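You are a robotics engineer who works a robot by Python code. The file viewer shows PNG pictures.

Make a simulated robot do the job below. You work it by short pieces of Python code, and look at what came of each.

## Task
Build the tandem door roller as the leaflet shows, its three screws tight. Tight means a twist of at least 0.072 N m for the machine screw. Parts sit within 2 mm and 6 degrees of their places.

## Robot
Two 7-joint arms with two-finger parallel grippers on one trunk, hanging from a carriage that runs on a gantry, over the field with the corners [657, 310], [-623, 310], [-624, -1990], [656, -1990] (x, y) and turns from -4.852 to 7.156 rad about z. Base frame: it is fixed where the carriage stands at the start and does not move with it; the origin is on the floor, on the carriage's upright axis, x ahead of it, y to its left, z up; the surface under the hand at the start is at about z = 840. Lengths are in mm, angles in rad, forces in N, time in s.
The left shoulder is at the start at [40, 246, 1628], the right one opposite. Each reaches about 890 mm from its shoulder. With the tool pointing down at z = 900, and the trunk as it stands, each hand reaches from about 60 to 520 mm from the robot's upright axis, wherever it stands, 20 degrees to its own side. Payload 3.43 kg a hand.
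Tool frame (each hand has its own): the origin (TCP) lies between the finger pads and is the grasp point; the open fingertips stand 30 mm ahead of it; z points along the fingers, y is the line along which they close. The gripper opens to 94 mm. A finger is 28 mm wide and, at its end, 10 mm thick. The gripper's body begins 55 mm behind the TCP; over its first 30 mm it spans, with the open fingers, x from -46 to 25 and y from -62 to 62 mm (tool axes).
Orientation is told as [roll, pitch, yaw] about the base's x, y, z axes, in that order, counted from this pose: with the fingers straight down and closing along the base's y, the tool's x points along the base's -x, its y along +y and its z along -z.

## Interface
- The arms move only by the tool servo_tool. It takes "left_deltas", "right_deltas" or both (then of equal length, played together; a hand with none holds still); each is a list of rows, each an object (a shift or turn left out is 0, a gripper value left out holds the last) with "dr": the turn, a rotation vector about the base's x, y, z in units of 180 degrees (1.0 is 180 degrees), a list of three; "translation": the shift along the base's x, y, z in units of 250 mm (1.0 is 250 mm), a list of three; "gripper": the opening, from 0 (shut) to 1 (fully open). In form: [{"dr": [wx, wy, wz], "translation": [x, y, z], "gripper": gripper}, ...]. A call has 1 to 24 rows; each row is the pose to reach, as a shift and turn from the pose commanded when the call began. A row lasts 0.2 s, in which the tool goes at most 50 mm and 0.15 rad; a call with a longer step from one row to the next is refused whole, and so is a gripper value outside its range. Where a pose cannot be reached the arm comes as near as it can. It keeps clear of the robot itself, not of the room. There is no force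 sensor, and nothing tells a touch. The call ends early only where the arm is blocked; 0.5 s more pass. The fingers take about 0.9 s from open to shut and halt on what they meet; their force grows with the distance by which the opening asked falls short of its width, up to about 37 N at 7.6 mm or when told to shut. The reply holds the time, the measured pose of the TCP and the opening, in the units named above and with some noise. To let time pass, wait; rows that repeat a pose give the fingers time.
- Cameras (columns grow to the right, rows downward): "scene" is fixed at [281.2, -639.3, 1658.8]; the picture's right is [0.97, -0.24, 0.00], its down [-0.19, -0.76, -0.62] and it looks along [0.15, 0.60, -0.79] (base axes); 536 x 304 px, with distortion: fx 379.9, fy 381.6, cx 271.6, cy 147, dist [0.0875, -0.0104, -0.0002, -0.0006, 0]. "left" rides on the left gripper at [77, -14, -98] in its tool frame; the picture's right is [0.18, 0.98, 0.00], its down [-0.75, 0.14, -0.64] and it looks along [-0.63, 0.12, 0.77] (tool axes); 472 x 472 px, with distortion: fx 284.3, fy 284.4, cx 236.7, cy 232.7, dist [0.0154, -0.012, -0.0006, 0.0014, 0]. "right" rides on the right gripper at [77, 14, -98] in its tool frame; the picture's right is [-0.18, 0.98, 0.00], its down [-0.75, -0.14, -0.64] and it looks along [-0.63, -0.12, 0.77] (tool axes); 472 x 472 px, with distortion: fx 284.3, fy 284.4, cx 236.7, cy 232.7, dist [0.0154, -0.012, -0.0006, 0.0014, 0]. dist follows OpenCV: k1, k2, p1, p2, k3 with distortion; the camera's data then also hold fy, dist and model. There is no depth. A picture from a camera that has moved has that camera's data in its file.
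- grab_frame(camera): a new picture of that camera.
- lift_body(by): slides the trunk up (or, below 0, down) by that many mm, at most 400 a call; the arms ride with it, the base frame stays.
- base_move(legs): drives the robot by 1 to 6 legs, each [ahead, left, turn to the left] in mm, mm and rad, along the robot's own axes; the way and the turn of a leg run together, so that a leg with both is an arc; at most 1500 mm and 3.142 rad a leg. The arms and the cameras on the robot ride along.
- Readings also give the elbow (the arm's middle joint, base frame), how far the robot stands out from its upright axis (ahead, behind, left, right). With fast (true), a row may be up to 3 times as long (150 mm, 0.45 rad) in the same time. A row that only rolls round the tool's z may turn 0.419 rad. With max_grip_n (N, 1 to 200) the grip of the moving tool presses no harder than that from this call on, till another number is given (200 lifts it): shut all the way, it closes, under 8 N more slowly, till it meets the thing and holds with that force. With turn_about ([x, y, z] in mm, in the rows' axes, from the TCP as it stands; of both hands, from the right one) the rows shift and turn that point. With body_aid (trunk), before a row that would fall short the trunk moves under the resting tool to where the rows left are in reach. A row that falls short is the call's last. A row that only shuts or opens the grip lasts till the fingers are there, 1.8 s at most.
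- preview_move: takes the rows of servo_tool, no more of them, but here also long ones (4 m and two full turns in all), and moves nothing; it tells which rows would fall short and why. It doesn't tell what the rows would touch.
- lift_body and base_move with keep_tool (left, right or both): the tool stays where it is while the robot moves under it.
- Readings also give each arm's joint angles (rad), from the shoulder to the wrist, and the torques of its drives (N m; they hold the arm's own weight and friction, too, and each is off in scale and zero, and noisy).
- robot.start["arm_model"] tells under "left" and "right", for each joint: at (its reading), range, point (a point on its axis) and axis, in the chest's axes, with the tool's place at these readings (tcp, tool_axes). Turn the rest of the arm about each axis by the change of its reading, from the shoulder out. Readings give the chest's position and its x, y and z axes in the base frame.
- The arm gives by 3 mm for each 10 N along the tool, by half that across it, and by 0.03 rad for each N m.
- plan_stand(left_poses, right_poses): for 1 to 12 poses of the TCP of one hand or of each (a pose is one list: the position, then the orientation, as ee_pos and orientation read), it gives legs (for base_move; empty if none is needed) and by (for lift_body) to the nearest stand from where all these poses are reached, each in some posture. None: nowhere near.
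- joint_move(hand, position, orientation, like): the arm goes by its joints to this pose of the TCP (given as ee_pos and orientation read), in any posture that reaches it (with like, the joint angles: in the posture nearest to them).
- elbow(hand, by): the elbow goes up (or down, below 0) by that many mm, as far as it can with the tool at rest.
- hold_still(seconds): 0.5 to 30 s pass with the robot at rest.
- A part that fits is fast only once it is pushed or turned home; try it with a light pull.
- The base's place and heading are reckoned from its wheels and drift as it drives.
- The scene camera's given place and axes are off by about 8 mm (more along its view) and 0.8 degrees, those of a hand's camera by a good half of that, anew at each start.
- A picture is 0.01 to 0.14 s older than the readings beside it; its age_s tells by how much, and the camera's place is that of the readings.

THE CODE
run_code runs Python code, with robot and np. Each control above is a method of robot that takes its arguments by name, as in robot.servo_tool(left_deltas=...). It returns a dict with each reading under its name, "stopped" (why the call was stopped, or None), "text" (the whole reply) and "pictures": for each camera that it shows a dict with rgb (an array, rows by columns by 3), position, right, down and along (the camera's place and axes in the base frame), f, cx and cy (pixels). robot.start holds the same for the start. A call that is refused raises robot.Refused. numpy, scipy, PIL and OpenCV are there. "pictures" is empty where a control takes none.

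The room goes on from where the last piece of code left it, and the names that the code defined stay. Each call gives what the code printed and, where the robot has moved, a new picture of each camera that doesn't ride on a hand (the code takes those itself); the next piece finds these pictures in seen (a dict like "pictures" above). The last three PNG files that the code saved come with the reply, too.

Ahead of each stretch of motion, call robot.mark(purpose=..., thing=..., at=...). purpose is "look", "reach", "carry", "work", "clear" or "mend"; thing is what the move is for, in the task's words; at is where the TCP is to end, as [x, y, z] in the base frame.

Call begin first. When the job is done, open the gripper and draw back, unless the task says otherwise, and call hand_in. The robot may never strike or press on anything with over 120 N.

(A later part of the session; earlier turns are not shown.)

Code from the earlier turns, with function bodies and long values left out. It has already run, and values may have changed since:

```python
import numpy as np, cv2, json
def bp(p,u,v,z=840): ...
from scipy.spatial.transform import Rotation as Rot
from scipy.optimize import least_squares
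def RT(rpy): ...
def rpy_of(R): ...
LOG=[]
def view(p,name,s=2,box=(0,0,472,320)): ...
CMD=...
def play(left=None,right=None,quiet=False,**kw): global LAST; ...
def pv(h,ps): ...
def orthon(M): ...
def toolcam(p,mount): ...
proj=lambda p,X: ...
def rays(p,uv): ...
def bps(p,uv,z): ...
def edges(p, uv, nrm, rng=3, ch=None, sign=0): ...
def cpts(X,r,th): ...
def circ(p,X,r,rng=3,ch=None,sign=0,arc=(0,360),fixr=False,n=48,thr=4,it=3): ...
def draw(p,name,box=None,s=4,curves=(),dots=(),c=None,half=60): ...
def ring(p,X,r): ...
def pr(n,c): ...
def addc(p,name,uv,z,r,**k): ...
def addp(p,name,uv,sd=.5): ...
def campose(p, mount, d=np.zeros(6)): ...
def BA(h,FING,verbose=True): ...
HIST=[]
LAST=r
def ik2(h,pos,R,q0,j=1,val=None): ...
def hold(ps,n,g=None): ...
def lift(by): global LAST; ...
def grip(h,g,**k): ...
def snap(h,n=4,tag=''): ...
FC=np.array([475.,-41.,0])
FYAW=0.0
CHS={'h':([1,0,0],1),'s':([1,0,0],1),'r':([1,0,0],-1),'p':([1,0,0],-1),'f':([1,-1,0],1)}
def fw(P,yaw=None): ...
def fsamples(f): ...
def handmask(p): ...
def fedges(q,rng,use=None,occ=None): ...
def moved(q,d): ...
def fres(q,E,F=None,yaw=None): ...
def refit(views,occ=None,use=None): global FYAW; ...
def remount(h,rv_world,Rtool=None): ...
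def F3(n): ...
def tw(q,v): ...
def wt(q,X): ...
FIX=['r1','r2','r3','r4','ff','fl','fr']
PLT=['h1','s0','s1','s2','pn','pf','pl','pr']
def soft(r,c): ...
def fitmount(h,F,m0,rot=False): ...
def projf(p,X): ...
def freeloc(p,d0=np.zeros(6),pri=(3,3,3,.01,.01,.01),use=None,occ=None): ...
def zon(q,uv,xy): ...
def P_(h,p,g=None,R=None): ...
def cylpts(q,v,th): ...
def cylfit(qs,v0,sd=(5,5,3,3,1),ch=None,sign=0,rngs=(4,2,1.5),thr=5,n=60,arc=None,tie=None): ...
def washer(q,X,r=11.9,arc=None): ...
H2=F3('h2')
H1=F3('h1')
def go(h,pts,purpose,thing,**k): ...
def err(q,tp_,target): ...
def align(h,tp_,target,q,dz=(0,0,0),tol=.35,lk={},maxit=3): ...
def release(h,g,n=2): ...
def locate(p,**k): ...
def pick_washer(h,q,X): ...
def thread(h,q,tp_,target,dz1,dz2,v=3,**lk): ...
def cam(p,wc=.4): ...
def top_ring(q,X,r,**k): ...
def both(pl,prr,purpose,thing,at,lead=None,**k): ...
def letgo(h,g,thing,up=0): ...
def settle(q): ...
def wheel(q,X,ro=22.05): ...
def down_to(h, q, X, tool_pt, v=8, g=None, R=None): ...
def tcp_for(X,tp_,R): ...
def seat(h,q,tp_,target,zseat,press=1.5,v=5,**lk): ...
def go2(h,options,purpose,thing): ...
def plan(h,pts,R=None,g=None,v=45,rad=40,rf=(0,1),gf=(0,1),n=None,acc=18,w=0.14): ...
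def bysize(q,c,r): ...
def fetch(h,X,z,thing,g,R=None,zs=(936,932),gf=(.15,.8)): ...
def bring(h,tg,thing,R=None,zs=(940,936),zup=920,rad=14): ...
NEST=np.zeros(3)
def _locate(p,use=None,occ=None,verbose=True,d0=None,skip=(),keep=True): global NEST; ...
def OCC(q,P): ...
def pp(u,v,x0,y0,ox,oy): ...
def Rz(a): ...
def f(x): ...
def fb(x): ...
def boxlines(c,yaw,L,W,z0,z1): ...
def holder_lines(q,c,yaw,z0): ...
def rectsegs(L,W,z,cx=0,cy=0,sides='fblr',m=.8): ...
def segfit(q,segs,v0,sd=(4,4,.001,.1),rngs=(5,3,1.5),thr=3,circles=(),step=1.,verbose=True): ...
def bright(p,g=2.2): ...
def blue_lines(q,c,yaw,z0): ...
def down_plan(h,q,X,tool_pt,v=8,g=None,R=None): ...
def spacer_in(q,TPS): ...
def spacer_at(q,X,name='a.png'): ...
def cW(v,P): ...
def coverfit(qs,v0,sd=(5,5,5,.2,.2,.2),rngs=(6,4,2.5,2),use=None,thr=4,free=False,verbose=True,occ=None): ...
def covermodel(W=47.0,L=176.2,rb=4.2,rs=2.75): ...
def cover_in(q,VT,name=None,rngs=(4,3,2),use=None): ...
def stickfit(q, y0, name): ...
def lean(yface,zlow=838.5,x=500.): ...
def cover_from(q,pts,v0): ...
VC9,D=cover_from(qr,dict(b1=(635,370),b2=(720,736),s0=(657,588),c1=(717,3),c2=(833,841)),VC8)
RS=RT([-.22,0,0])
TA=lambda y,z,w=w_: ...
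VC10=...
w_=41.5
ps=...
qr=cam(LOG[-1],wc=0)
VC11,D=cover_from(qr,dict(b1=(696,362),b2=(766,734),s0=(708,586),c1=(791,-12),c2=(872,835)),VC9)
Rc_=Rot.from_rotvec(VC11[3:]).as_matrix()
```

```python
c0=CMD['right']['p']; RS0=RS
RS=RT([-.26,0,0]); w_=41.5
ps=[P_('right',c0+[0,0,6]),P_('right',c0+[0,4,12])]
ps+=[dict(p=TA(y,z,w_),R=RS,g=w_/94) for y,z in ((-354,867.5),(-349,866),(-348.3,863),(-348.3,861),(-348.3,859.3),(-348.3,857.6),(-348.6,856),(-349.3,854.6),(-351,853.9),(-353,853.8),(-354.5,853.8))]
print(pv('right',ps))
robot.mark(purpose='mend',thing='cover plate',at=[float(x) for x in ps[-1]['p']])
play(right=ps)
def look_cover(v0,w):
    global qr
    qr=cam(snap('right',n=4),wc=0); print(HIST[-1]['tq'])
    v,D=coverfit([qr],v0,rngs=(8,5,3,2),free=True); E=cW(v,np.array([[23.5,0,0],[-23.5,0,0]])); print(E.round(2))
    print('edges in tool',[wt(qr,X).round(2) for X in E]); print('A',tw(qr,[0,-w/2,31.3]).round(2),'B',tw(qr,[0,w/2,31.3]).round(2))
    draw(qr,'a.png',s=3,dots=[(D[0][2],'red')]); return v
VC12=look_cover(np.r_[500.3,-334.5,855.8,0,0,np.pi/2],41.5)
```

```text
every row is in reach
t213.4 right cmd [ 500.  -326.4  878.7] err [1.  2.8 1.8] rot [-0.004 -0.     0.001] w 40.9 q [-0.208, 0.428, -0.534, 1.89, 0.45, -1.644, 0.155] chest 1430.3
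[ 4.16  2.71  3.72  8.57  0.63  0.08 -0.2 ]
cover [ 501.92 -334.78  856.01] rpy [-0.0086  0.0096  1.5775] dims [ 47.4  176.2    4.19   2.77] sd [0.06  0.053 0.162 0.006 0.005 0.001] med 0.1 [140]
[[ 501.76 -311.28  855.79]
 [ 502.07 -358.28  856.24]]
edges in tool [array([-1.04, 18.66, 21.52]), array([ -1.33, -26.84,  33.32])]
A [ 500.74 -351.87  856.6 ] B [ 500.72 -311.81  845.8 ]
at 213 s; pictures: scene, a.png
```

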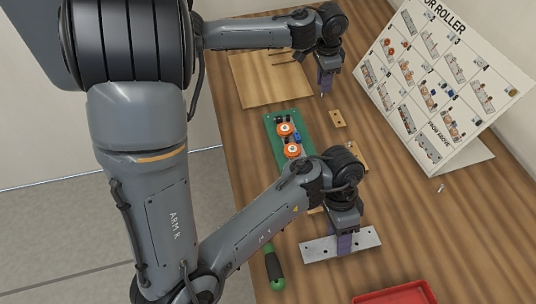

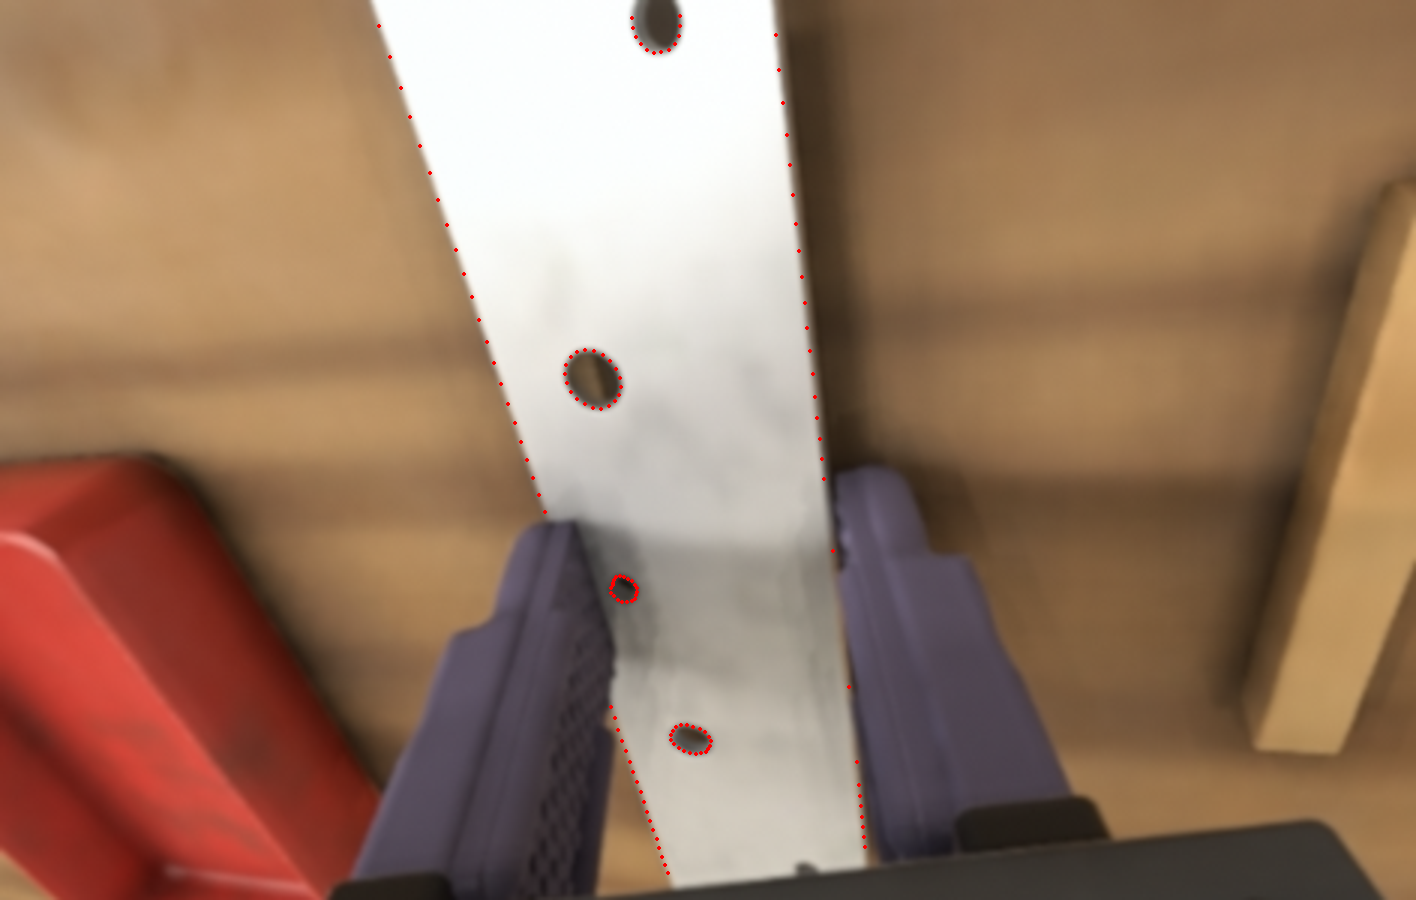

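```python
grip('right',31/94)
VC13=look_cover(np.r_[501.5,-341,855.9,0,0,np.pi/2],LAST['right_gripper_width'])
```

```text
t214.4 right cmd [ 500.  -326.4  878.7] err [-0.4  1.7  2.9] rot [-0.004  0.002  0.001] w 33.6 q [-0.204, 0.429, -0.536, 1.894, 0.45, -1.649, 0.157] chest 1430.3
[ 4.32  2.6   2.98  7.75  0.61  0.1  -0.17]
cover [ 500.61 -338.73  856.78] rpy [-0.0069 -0.0463  1.5723] dims [ 47.23 176.2    4.25   2.82] sd [0.065 0.066 0.189 0.006 0.004 0.001] med 0.07 [104]
[[ 500.58 -315.26  857.86]
 [ 500.65 -362.21  855.69]]
edges in tool [array([-1.12, 15.57, 21.14]), array([ -1.18, -29.2 ,  35.45])]
A [ 499.46 -349.16  856.48] B [ 499.43 -316.71  847.74]
at 214 s; pictures: scene, a.png
```

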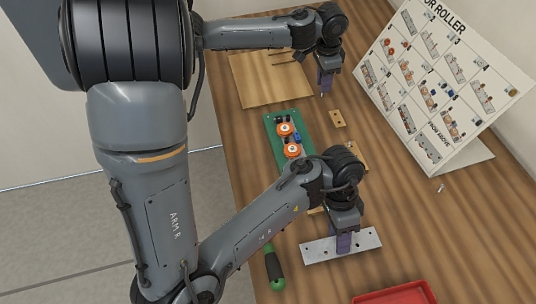

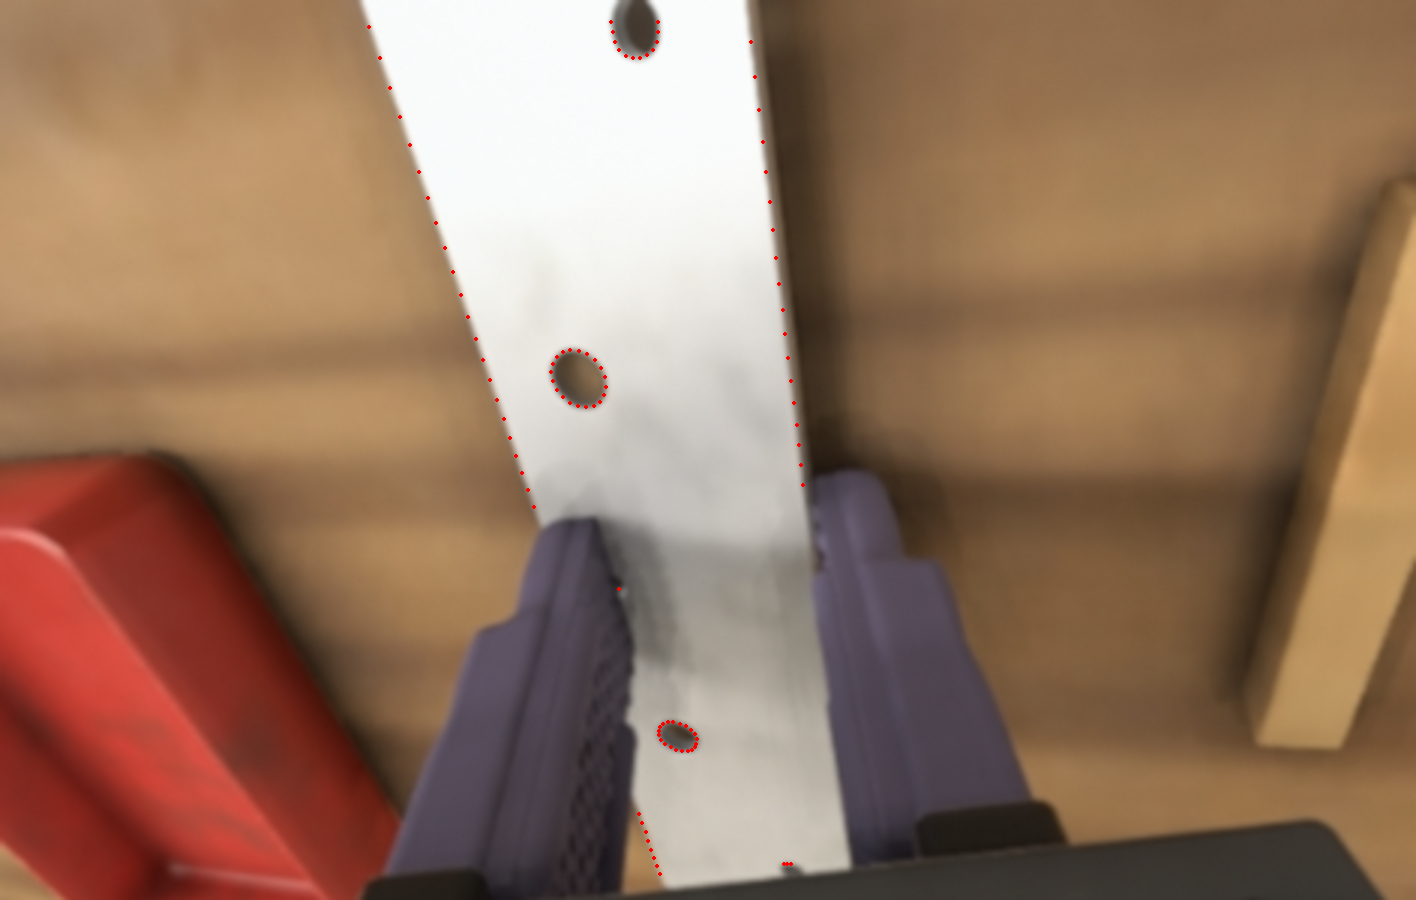

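```python
c0=CMD['right']['p']
ps=[P_('right',c0+[0,y,z]) for y,z in ((-1.2,.1),(-3,.4),(-5,.9),(-7,1.5),(-8.5,1.9),(-9.3,2.1))]
robot.mark(purpose='mend',thing='cover plate',at=[float(x) for x in ps[-1]['p']])
play(right=ps)
VC14=look_cover(np.r_[500.6,-349,856.5,0,0,np.pi/2],LAST['right_gripper_width'])
```

```text
t215.8 right cmd [ 500.  -335.7  880.8] err [1.2 2.3 2.1] rot [-0.004 -0.     0.001] w 32.0 q [-0.222, 0.426, -0.501, 1.895, 0.445, -1.639, 0.131] chest 1430.2
[ 3.94  1.6   3.37  9.69  0.61 -0.09 -0.23]
cover [ 501.67 -348.62  856.22] rpy [-0.0067 -0.0123  1.5743] dims [ 47.26 176.2    4.21   2.82] sd [0.05  0.059 0.154 0.006 0.003 0.001] med 0.08 [108]
[[ 501.59 -325.13  856.51]
 [ 501.76 -372.12  855.93]]
edges in tool [array([-1.08, 14.51, 23.  ]), array([ -1.23, -30.71,  35.79])]
A [ 500.52 -356.75  856.44] B [ 500.51 -325.85  848.1 ]
at 216 s; pictures: scene, a.png
```

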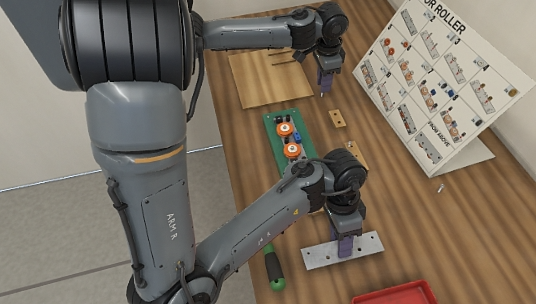

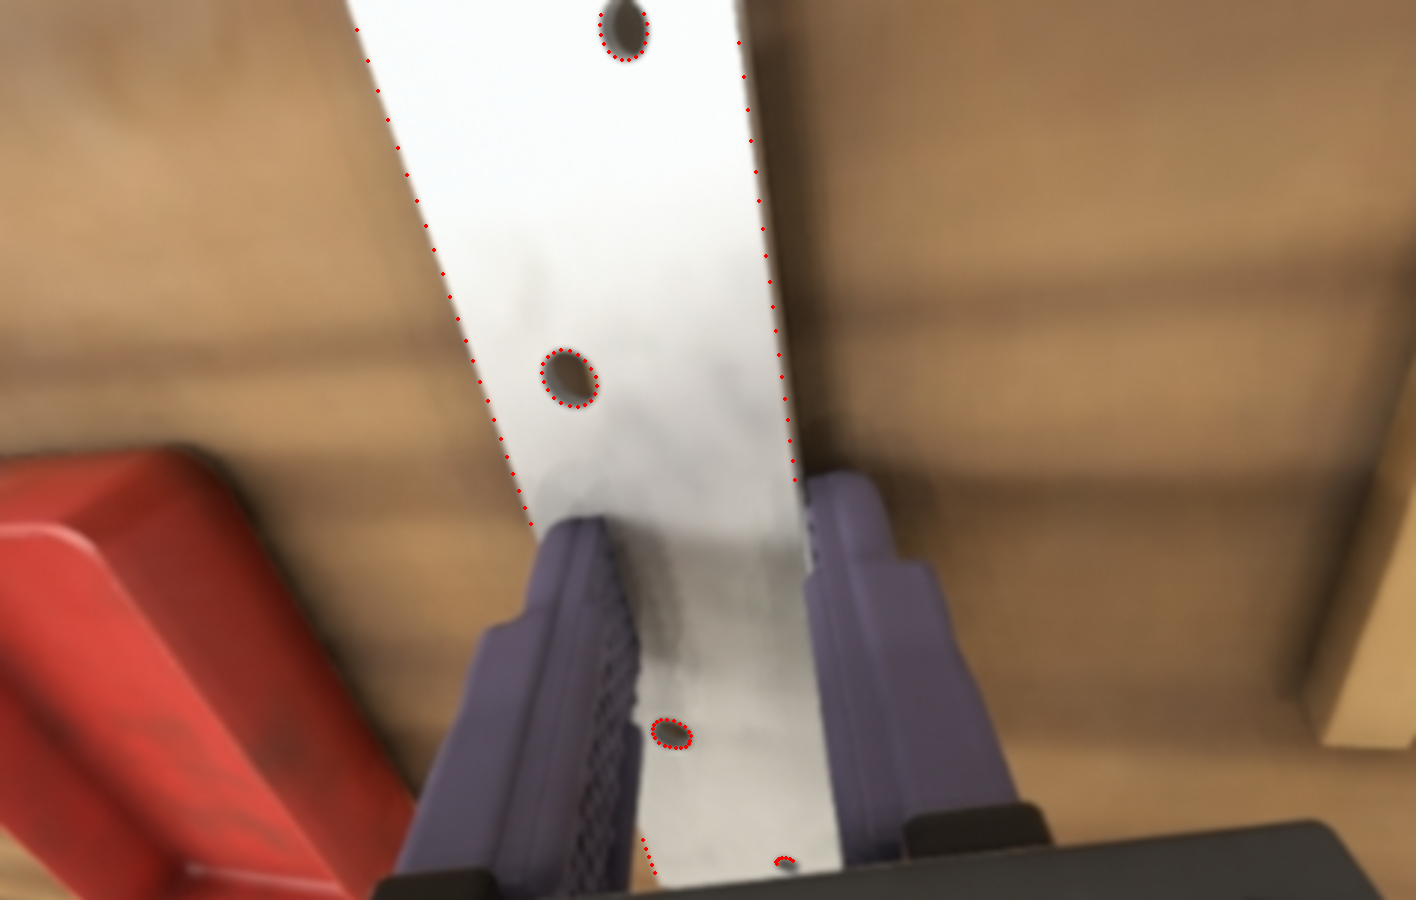

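```python
c0=CMD['right']['p']; R0=RT([0,0,0])
ps=[P_('right',c0+[0,2.2,2.5]),P_('right',c0+[0,3.5,6.5],g=.45),P_('right',c0+[0,3.5,10],g=.62),
    P_('right',[500.5,-338,892.5],g=.62,R=RT([-.17,0,0])),P_('right',[501,-345,893.5],g=.62,R=RT([-.06,0,0])),P_('right',[501,-349.2,893],g=.62,R=R0)]
print(pv('right',ps))
robot.mark(purpose='reach',thing='cover plate',at=[501,-349,879])
play(right=ps)
qr=cam(snap('right',n=6))
VC15,D=coverfit([qr],VC14,rngs=(6,4,3,2),free=True)
Rr=qr['RT'].T@Rot.from_rotvec(VC15[3:]).as_matrix(); print('in tool',wt(qr,VC15[:3]).round(2)); print(Rr.round(3))
draw(qr,'a.png',s=3,dots=[(D[0][2],'red')])
```

```text
every row is in reach
t217.4 right cmd [ 501.  -349.2  893. ] err [-0.6  1.2 -0.6] rot [-0.003  0.003  0.002] w 58.2 q [-0.34, 0.017, 0.0, 1.948, 0.36, -1.614, -0.36] chest 1430.3
cover [ 501.56 -349.58  855.68] rpy [-0.0047  0.0092  1.5721] dims [ 47.35 176.2    4.21   2.67] sd [0.05  0.023 0.122 0.005 0.004 0.   ] med 0.1 [197]
in tool [-1.61 -1.07 36.59]
[[-0.     1.     0.008]
 [ 1.     0.     0.007]
 [ 0.007  0.008 -1.   ]]
at 217 s; pictures: scene, a.png
```

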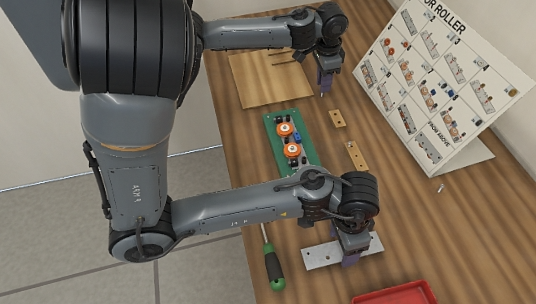

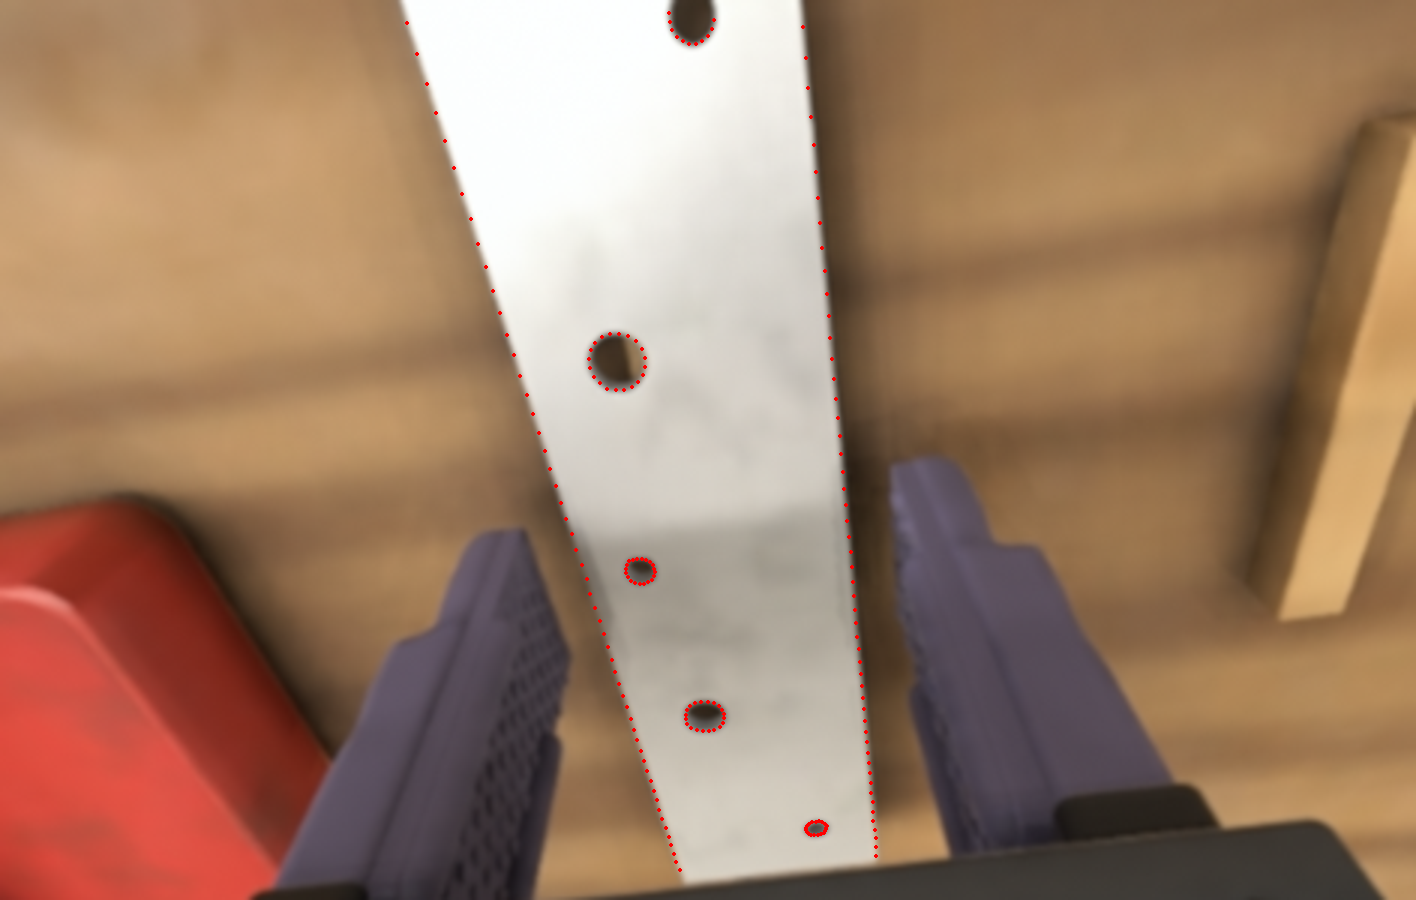

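```python
down_to('right',qr,VC15[:3],[-.3,0,21],v=7,g=.57)
grip('right',0,max_grip_n=25)
qr=cam(snap('right',n=4)); VT=(np.array([0,0,21.]),np.array([[0,1,0],[1,0,0],[0,0,-1.]]))
VT,v=cover_in(qr,VT)
go('right',[CMD['right']['p']+[0,0,10]],'carry','cover plate',v=4)
qr=cam(snap('right',n=6)); VT,v=cover_in(qr,VT,'a.png')
```

```text
t218.6 right cmd [ 502.2 -350.3  877.4] err [ 1.1 -0.4 -0.6] rot [-0.003  0.003  0.002] w 53.3 q [-0.328, -0.003, 0.019, 1.897, 0.351, -1.573, -0.377] chest 1430.3
t219.6 right cmd [ 502.2 -350.3  877.4] err [ 1.1 -0.2 -0.5] rot [-0.003  0.003  0.002] w 46.8 q [-0.328, -0.005, 0.021, 1.897, 0.351, -1.573, -0.379] chest 1430.3
cover [ 501.91 -350.59  856.29] rpy [-5.100e-03  4.000e-04  1.573e+00] dims [ 47.32 176.2    4.23   2.67] sd [0.054 0.028 0.138 0.006 0.006 0.   ] med 0.07 [124]
in tool [ 0.7  -0.31 21.2 ] w-slope -0.0019 u-slope 0.0084 yaw 0.0001
t220.8 right cmd [ 502.2 -350.3  887.4] err [-0.3 -0.3  0.7] rot [-0.003  0.003  0.002] w 46.8 q [-0.333, 0.01, 0.009, 1.93, 0.354, -1.6, -0.365] chest 1430.3
cover [ 500.97 -350.21  866.24] rpy [-0.0032  0.0062  1.5721] dims [ 47.29 176.2    4.21   2.7 ] sd [0.054 0.027 0.135 0.006 0.006 0.   ] med 0.08 [125]
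in tool [ 0.7  -0.31 21.32] w-slope 0.0044 u-slope 0.0072 yaw 0.0005
at 221 s; pictures: scene, a.png
```

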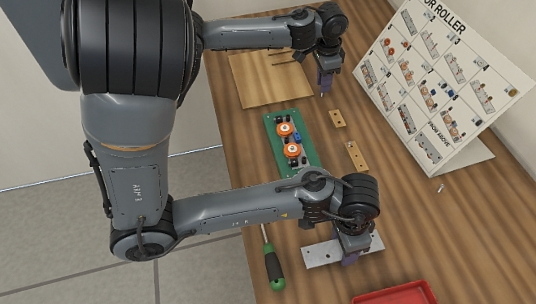

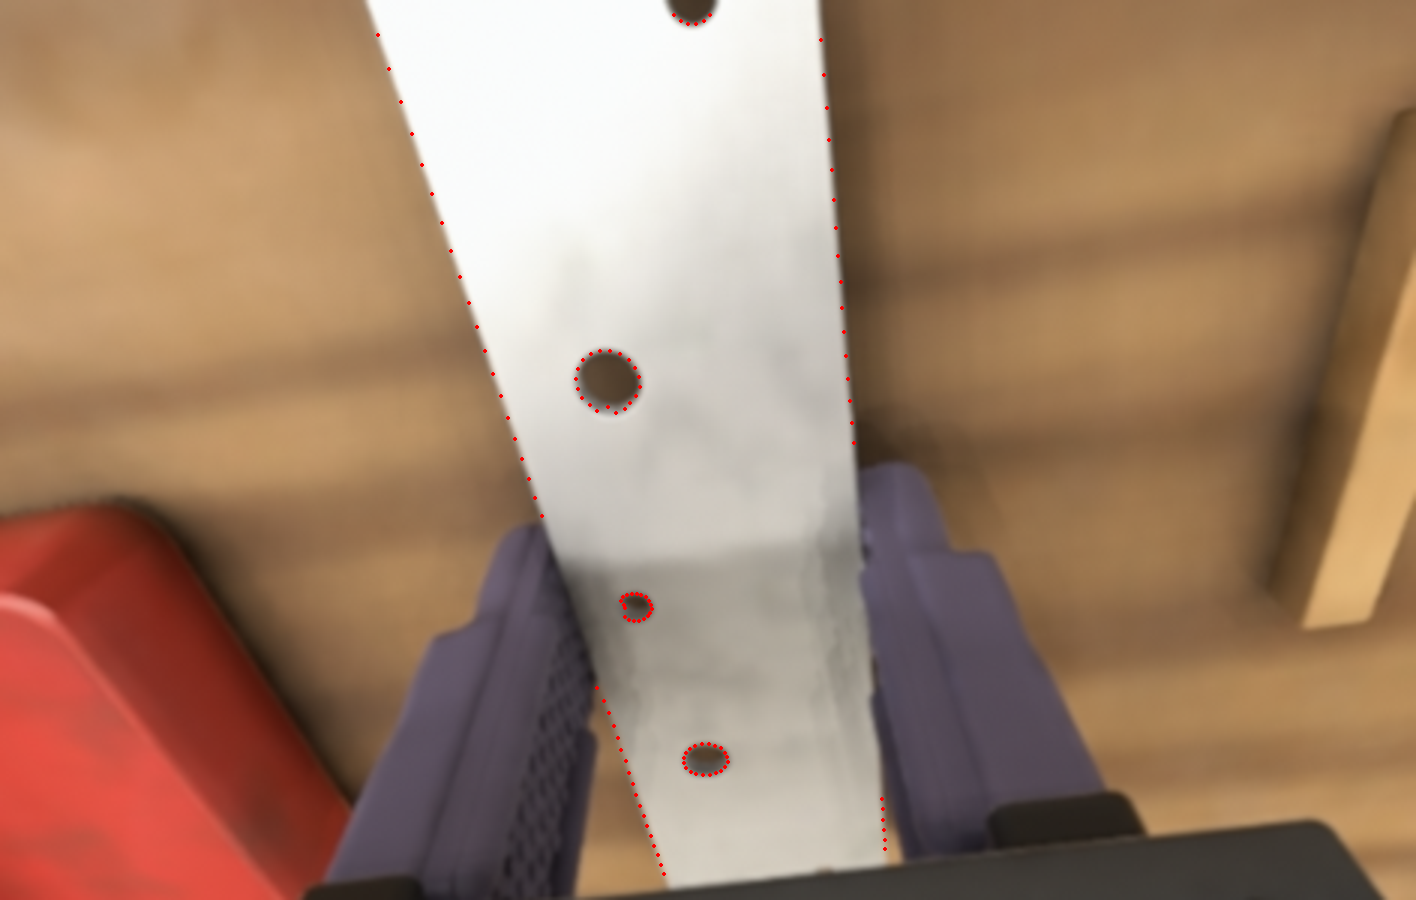

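```python
RF=RT([0,0,-np.pi/2])
Th=np.array([476.13,-40.7,908.])-RF@VT[0]+[-.3,-.5,0]; print(Th)
c0=CMD['right']['p']
go2('right',[([[c0[0]-2,c0[1]+25,z],[Th[0],Th[1]-25,z],Th],dict(R=RF,rf=(.04,.85),rad=30,v=35)) for z in (936,932)],'carry','cover plate')
p=snap('right',n=6); qr=cam(p)
VT,v=cover_in(qr,VT)
view(qr,'b.png',s=3)
```

```text
[476.13547949 -41.90035451 929.32242898]
t224.2 right cmd [476.1 -41.9 929.3] err [-0.3 -0.5  1.7] rot [-0.002 -0.     0.008] w 46.8 q [0.133, 0.106, -1.15, 1.752, 0.867, -1.787, 1.85] chest 1430.9
cover [475.54 -41.19 909.33] rpy [-0.0047 -0.0178  0.0053] dims [ 47.15 176.2    4.29   2.7 ] sd [0.026 0.049 0.128 0.001 0.007 0.   ] med 0.08 [138]
in tool [ 0.61 -0.35 20.99] w-slope -0.0172 u-slope 0.0036 yaw 0.0013
at 224 s; pictures: scene, b.png
```

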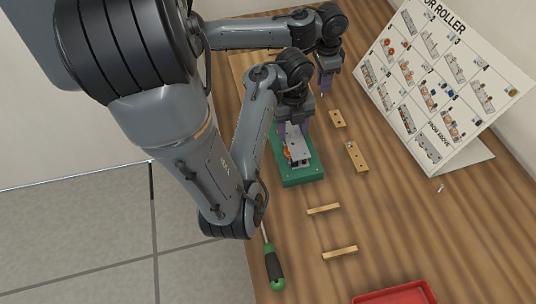

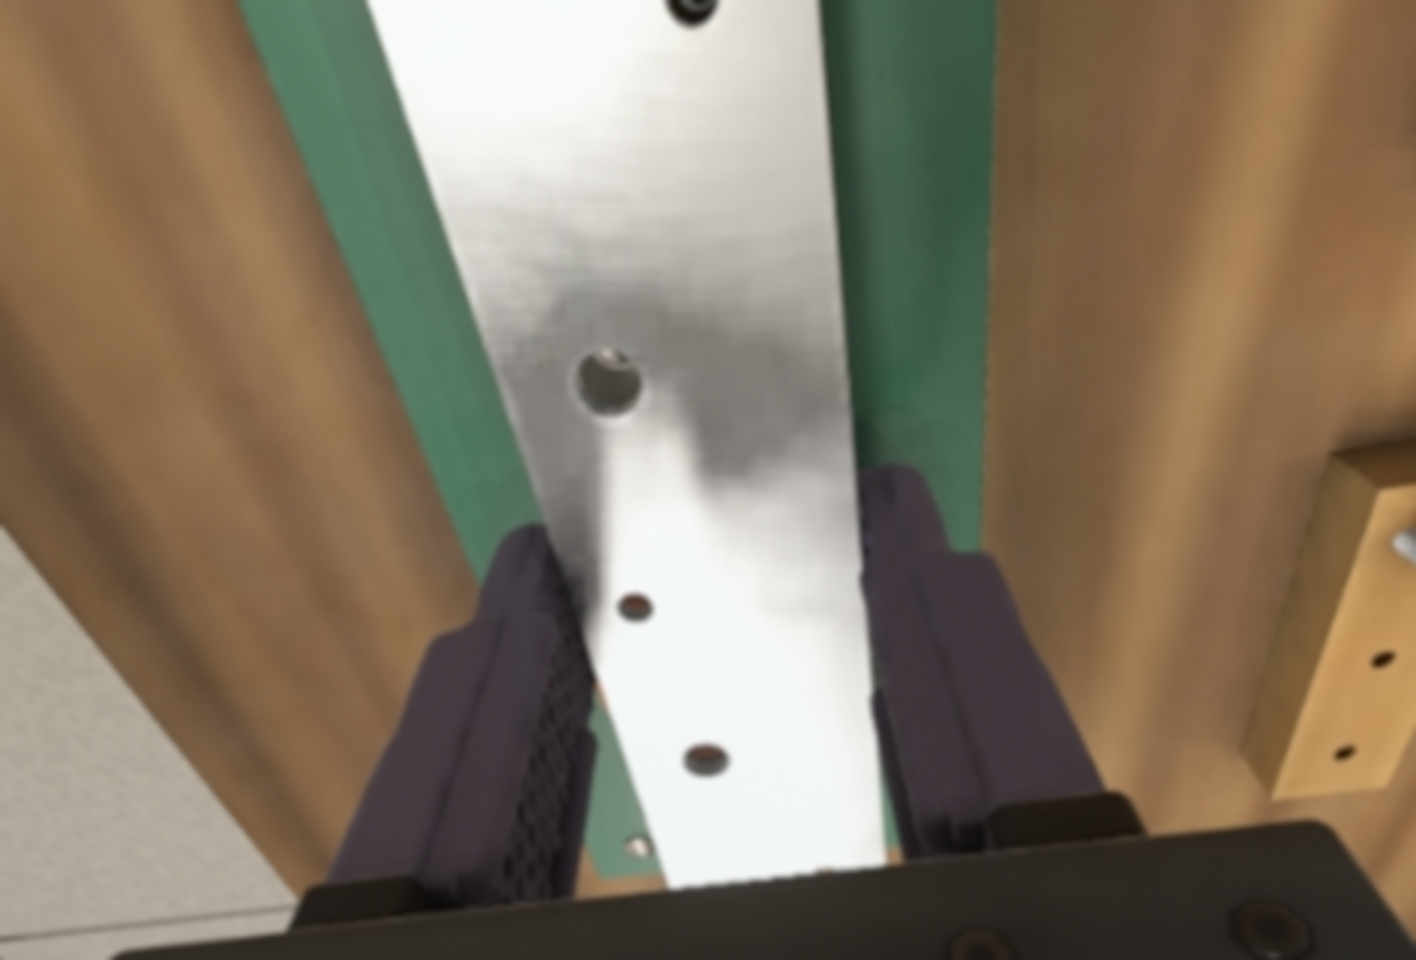

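```python
print(FIX,PLT,NEST,FC,FYAW)
# near top edge of the nest, from earlier located pictures
res=[]
for i in (109,110,111,112,113,114,118,119,120):
    p_=LOG[i]
    if p_['cam']!='left' or abs(p_['tcp'][0]-475)>30 or abs(p_['tcp'][1]+40)>90: continue
    q_=locate(p_,skip=('s0','s1','s2'),verbose=False,keep=False); d=q_['d']
    ys=np.linspace(-140,60,41); P=np.c_[np.full(41,424.),ys,np.full(41,871.27)]
    uv=projf(q_,P); tg=projf(q_,P+[0,.1,0])-uv; nr=np.c_[tg[:,1],-tg[:,0]]; nr/=np.linalg.norm(nr,axis=1)[:,None]
    e,s=edges(q_,uv,nr,4); ok=(s>3)&(uv[:,1]>5)&(uv[:,0]>5)&(uv[:,0]<466)
    X=np.array([bp(q_,*x,871.27) for x in e[ok]])
    if len(X)<5: continue
    xn=X[:,0]-(d[6]-d[8]*(X[:,1]-FC[1])); print(i,len(X),np.median(xn).round(2),np.std(xn).round(2),np.polyfit(X[:,1],xn,1).round(4))
```

```text
['r1', 'r2', 'r3', 'r4', 'ff', 'fl', 'fr'] ['h1', 's0', 's1', 's2', 'pn', 'pf', 'pl', 'pr'] [-0.22557178 -0.18168914  0.00163001] [475. -41.   0.] 1.1936869219799953e-05
109 21 423.04 0.03 [  0.     423.0326]
112 41 423.46 0.17 [-2.100000e-03  4.233432e+02]
113 41 423.4 0.21 [-2.300000e-03  4.232719e+02]
114 41 423.41 0.26 [-2.500000e-03  4.232371e+02]
at 224 s; pictures: none, as the robot has not moved
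```

```python
def nestW(P):
    P=np.atleast_2d(P).astype(float); return P+np.c_[NEST[0]-NEST[2]*(P[:,1]-FC[1]),NEST[1]+NEST[2]*(P[:,0]-FC[0]),0*P[:,0]]
def loc_edges(p,extra=(),verbose=True):
    # pose of the hand from the nest's two long silhouettes; extra: (world point, pixel, sd px)
    q0=cam(p); q0['mask']=handmask(p); d=np.zeros(6)
    ys=np.arange(-150,70,3.)
    P=np.r_[np.c_[np.full(len(ys),423.2),ys,np.full(len(ys),869.6)],np.c_[np.full(len(ys),529.05),ys,np.full(len(ys),869.6)]]; P=nestW(P)
    PR=np.r_[1.5,1.,.8,.002,.002,.005]
    for rng in (5,3,2):
        q=moved(q0,d); uv=projf(q,P); tg=projf(q,P+[0,.1,0])-uv; nr=np.c_[tg[:,1],-tg[:,0]]; nr/=np.linalg.norm(nr,axis=1)[:,None]
        ok=(uv[:,0]>4)&(uv[:,0]<467)&(uv[:,1]>4)&(uv[:,1]<300)&((P-q['position'])@q['along']>50); ok[ok]=~q0['mask'][uv[ok,1].astype(int),uv[ok,0].astype(int)]
        e,s=edges(q,uv,nr,rng,*CHS['f']); ok&=s>5
        f=lambda d:np.r_[soft(np.sum((projf(moved(q0,d),P[ok])-e[ok])*nr[ok],1)/.25,max(1,rng-1)),d/PR,np.concatenate([np.zeros(0)]+[(projf(moved(q0,d),X)[0]-u)/sd for X,u,sd in extra])]
        so=least_squares(f,d,x_scale=PR); d=so.x
    q=moved(q0,d); q['e']=e[ok]
    if verbose: print('T',q['T'].round(2),'T-cmd',(q['T']-p['cmd']).round(2),'rpy',rpy_of(q['RT']).round(4),'n',ok.sum(),'med',np.median(np.abs(so.fun[:ok.sum()])).round(2)*.25)
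    return q
print(CHS)
q=loc_edges(p)
def cover_world(q,VT):
    v=np.r_[tw(q,VT[0]),Rot.from_matrix(q['RT']@VT[1]).as_rotvec()]
    Hs=cW(v,np.array([[-8.5,-36.05,0],[-8.5,36.05,0]])); print('cover',v.round(4),'to go H1',(np.array(H1[:2])-Hs[0,:2]).round(2),'H2',(np.array(H2[:2])-Hs[1,:2]).round(2)); return v
VT,_=cover_in(q,VT); v=cover_world(q,VT)
pin=np.array([H2[0],H2[1],895.])
draw(q,'a.png',s=20,half=20,c=projf(q,cW(v,np.array([[-8.5,36.05,0]])))[0],curves=[(ring(q,pin,2.7),'red'),(ring(q,pin-[0,0,1.3],4),'red')])
draw(bright(q),'c.png',s=20,box=(212,0,252,20),curves=[(ring(q,[486.9,33.55,889.3],3.05),'red')])
draw(q,'b.png',s=3,dots=[(q['e'],'red')],curves=[(ring(q,nestW(F3('r3'))[0],4.26),'red'),(projf(q,nestW([[426,-155.34,871.27],[523,-155.34,871.27]])),'red')])
```

```text
{'h': ([1, 0, 0], 1), 's': ([1, 0, 0], 1), 'r': ([1, 0, 0], -1), 'p': ([1, 0, 0], -1), 'f': ([1, -1, 0], 1)}
T [477.77 -41.78 930.09] T-cmd [1.63 0.12 0.77] rpy [ 8.0000e-04 -1.0000e-03 -1.5627e+00] n 37 med 0.045
cover [477.43 -41.19 909.1 ] rpy [-0.0045 -0.0181  0.0069] dims [ 47.15 176.2    4.29   2.7 ] sd [0.026 0.049 0.128 0.001 0.007 0.   ] med 0.08 [138]
in tool [ 0.61 -0.35 20.99] w-slope -0.0173 u-slope 0.0036 yaw 0.0013
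cover [ 4.774328e+02 -4.118670e+01  9.090981e+02 -4.500000e-03 -1.810000e-02
  6.800000e-03] to go H1 [-1.53  0.52] H2 [-1.07  0.54]
at 224 s; pictures: a.png, c.png, b.png
```

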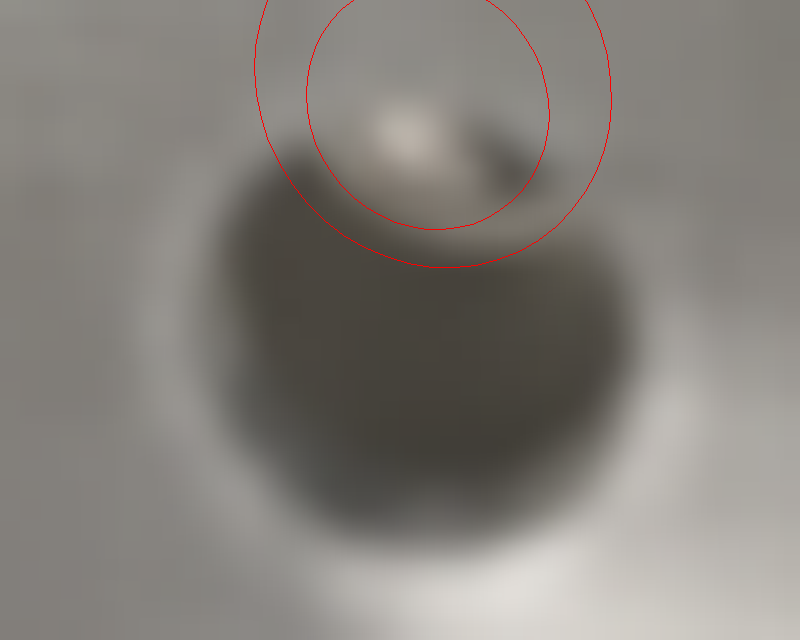

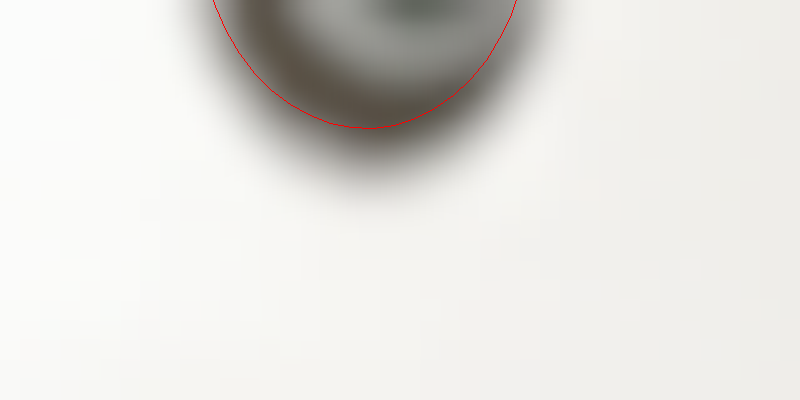

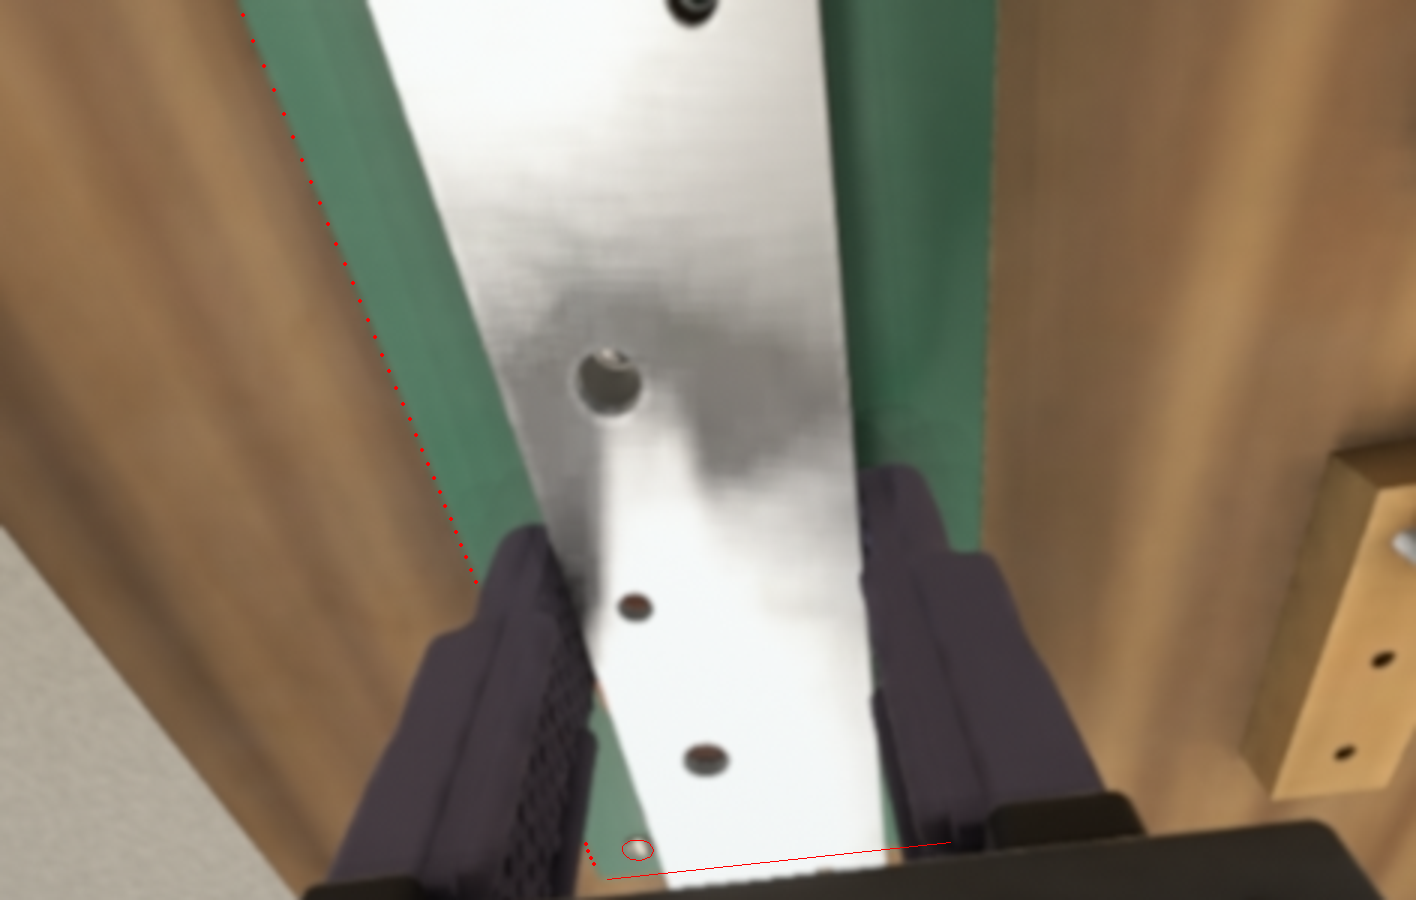

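```python
def loc_edges(p,extra=(),verbose=True):
    q0=cam(p); q0['mask']=handmask(p); d=np.zeros(6)
    ys=np.arange(-150,70,3.); n=len(ys)
    P=np.r_[np.c_[np.full(n,423.2),ys,np.full(n,869.6)],np.c_[np.full(n,529.05),ys,np.full(n,869.6)]]; P=nestW(P)
    N=np.r_[np.tile([-1,0,0],(n,1)),np.tile([1,0,0],(n,1))]
    PR=np.r_[1.5,1.,.8,.002,.002,.005]
    for rng in (5,3,2):
        q=moved(q0,d); uv=projf(q,P); tg=projf(q,P+[0,.1,0])-uv; nr=np.c_[tg[:,1],-tg[:,0]]; nr/=np.linalg.norm(nr,axis=1)[:,None]
        nr*=np.sign(np.sum(nr*(projf(q,P+.1*N)-uv),1))[:,None]
        ok=(uv[:,0]>4)&(uv[:,0]<467)&(uv[:,1]>4)&(uv[:,1]<300)&((P-q['position'])@q['along']>50); ok[ok]=~q0['mask'][uv[ok,1].astype(int),uv[ok,0].astype(int)]
        e,s=edges(q,uv,nr,rng,*CHS['f']); ok&=s>5
        f=lambda d:np.r_[soft(np.sum((projf(moved(q0,d),P[ok])-e[ok])*nr[ok],1)/.25,max(1,rng-1)),d/PR,np.concatenate([np.zeros(0)]+[(projf(moved(q0,d),X)[0]-u)/sd for X,u,sd in extra])]
        so=least_squares(f,d,x_scale=PR); d=so.x
    q=moved(q0,d); q['e']=e[ok]
    if verbose: print('T',q['T'].round(2),'T-cmd',(q['T']-p['cmd']).round(2),'rpy',rpy_of(q['RT']).round(4),'n',ok.sum(),'med',np.median(np.abs(so.fun[:ok.sum()])).round(2)*.25)
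    return q
q=loc_edges(p)
VT,_=cover_in(q,VT); v=cover_world(q,VT)
draw(q,'a.png',s=20,half=20,c=projf(q,cW(v,np.array([[-8.5,36.05,0]])))[0],curves=[(ring(q,pin,2.7),'red'),(ring(q,pin-[0,0,1.3],4),'red')])
draw(q,'b.png',s=3,dots=[(q['e'],'red')],curves=[(ring(q,nestW(F3('r3'))[0],4.26),'red'),(projf(q,nestW([[426,-155.34,871.27],[523,-155.34,871.27]])),'red')])
```

```text
T [477.84 -41.78 930.25] T-cmd [1.71 0.12 0.93] rpy [ 8.0000e-04 -1.0000e-03 -1.5626e+00] n 65 med 0.0375
cover [477.51 -41.19 909.26] rpy [-0.0046 -0.0181  0.007 ] dims [ 47.15 176.2    4.29   2.7 ] sd [0.026 0.049 0.128 0.001 0.007 0.   ] med 0.08 [138]
in tool [ 0.61 -0.35 20.99] w-slope -0.0173 u-slope 0.0036 yaw 0.0013
cover [ 4.775080e+02 -4.118820e+01  9.092615e+02 -4.500000e-03 -1.810000e-02
  7.000000e-03] to go H1 [-1.61  0.53] H2 [-1.14  0.54]
at 224 s; pictures: a.png, b.png
```

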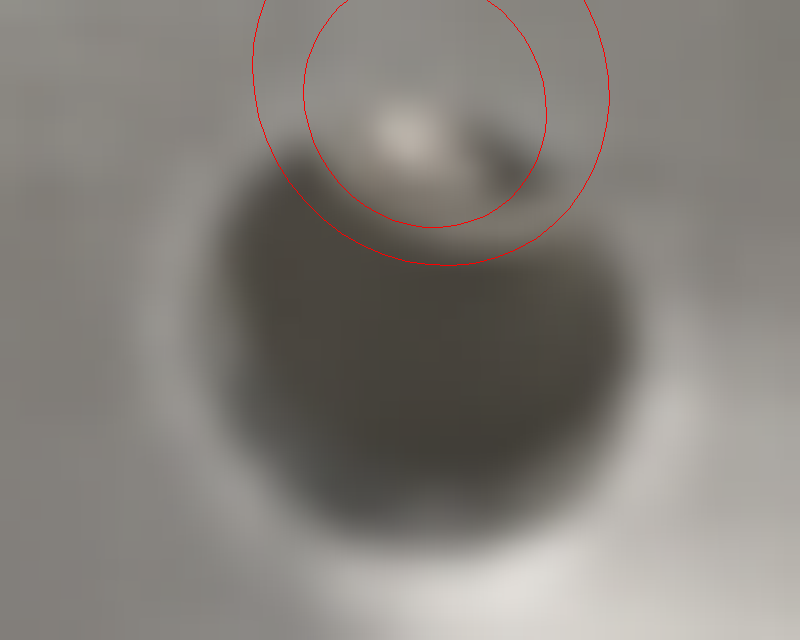

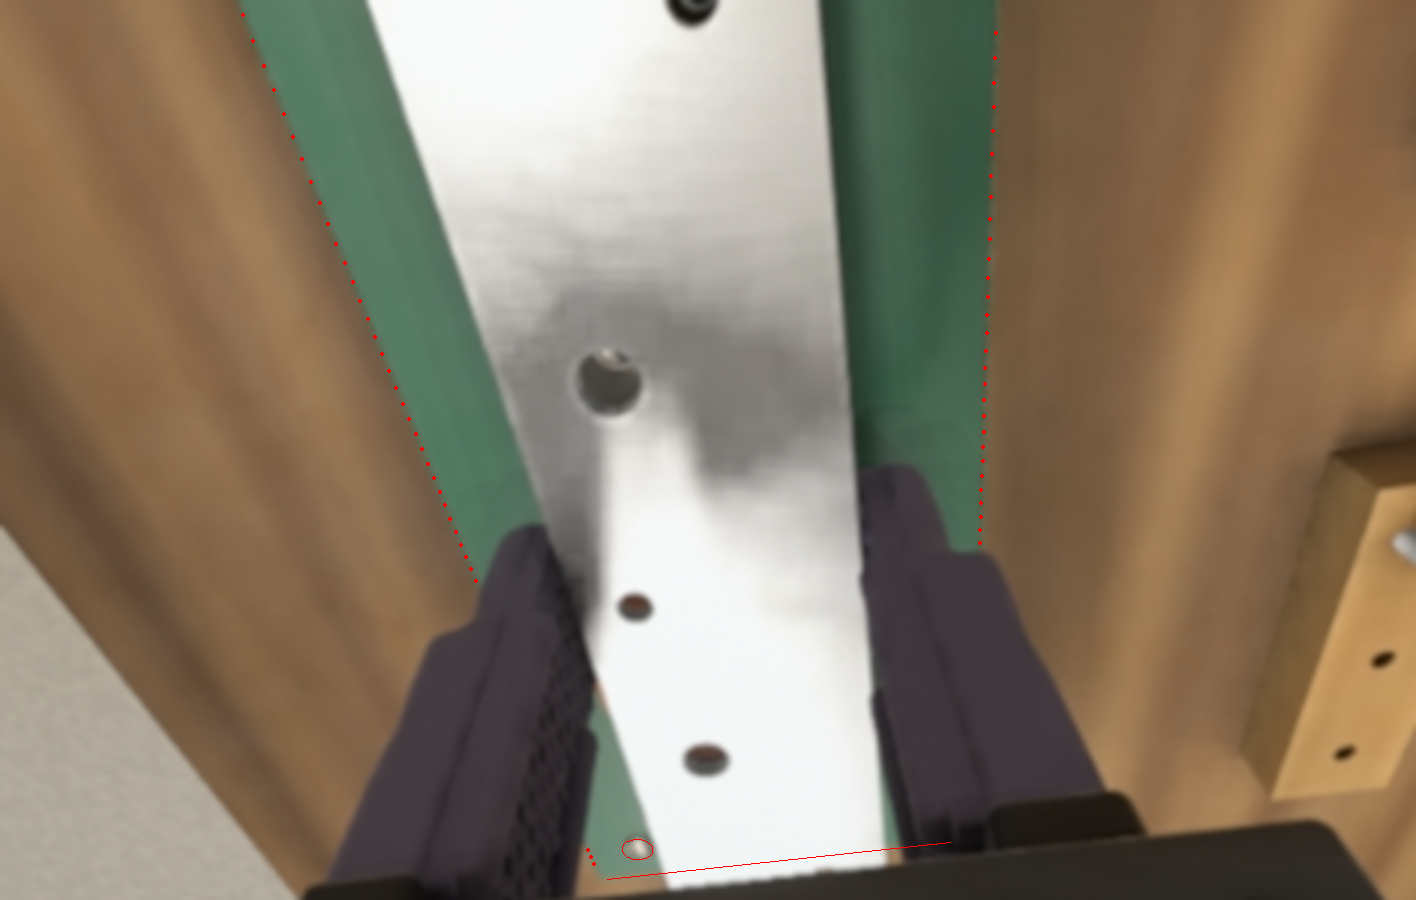

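```python
c0=CMD['right']['p']; RF=RT([0,0,-np.pi/2-.006])
robot.mark(purpose='carry',thing='cover plate',at=[474.8,-41.3,912.5])
play(right=plan('right',[c0+[-1.35,.6,-4],c0+[-1.35,.6,-9.5]],R=RF,rf=(0,.5),v=5,rad=2))
p=snap('right',n=8); q=loc_edges(p)
VT,_=cover_in(q,VT); v=cover_world(q,VT)
def pinview(q,v):
    hc=cW(v,np.array([[-8.5,36.05,0]]))[0]
    draw(bright(q,1.3),'a.png',s=20,half=20,c=projf(q,hc)[0],curves=[(ring(q,pin,2.7),'red'),(ring(q,pin-[0,0,1.3],4),'red'),(ring(q,hc,4.25),'lime')])
    draw(q,'b.png',s=3,dots=[(q['e'],'red')],curves=[(ring(q,nestW(F3('r3'))[0],4.26),'red'),(projf(q,nestW([[426,-155.34,871.27],[523,-155.34,871.27]])),'red')])
pinview(q,v)
```

```text
t225.1 right cmd [474.8 -41.3 919.8] err [-1.   0.   0.2] rot [-0.003 -0.002  0.005] w 46.8 q [0.112, 0.094, -1.14, 1.726, 0.873, -1.754, 1.841] chest 1430.9
T [475.74 -41.01 920.51] T-cmd [0.96 0.29 0.69] rpy [ 0.002  -0.0018 -1.5713] n 68 med 0.0475
cover [475.45 -40.46 899.34] rpy [-0.0045 -0.0129 -0.0018] dims [ 47.18 176.2    4.32   2.72] sd [0.027 0.05  0.14  0.001 0.008 0.   ] med 0.08 [136]
in tool [ 0.59 -0.34 21.17] w-slope -0.0109 u-slope 0.0026 yaw 0.0014
cover [ 4.754498e+02 -4.046480e+01  8.993380e+02 -4.500000e-03 -1.290000e-02
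 -1.800000e-03] to go H1 [ 0.77 -0.27] H2 [ 0.6  -0.26]
at 225 s; pictures: scene, a.png, b.png
```

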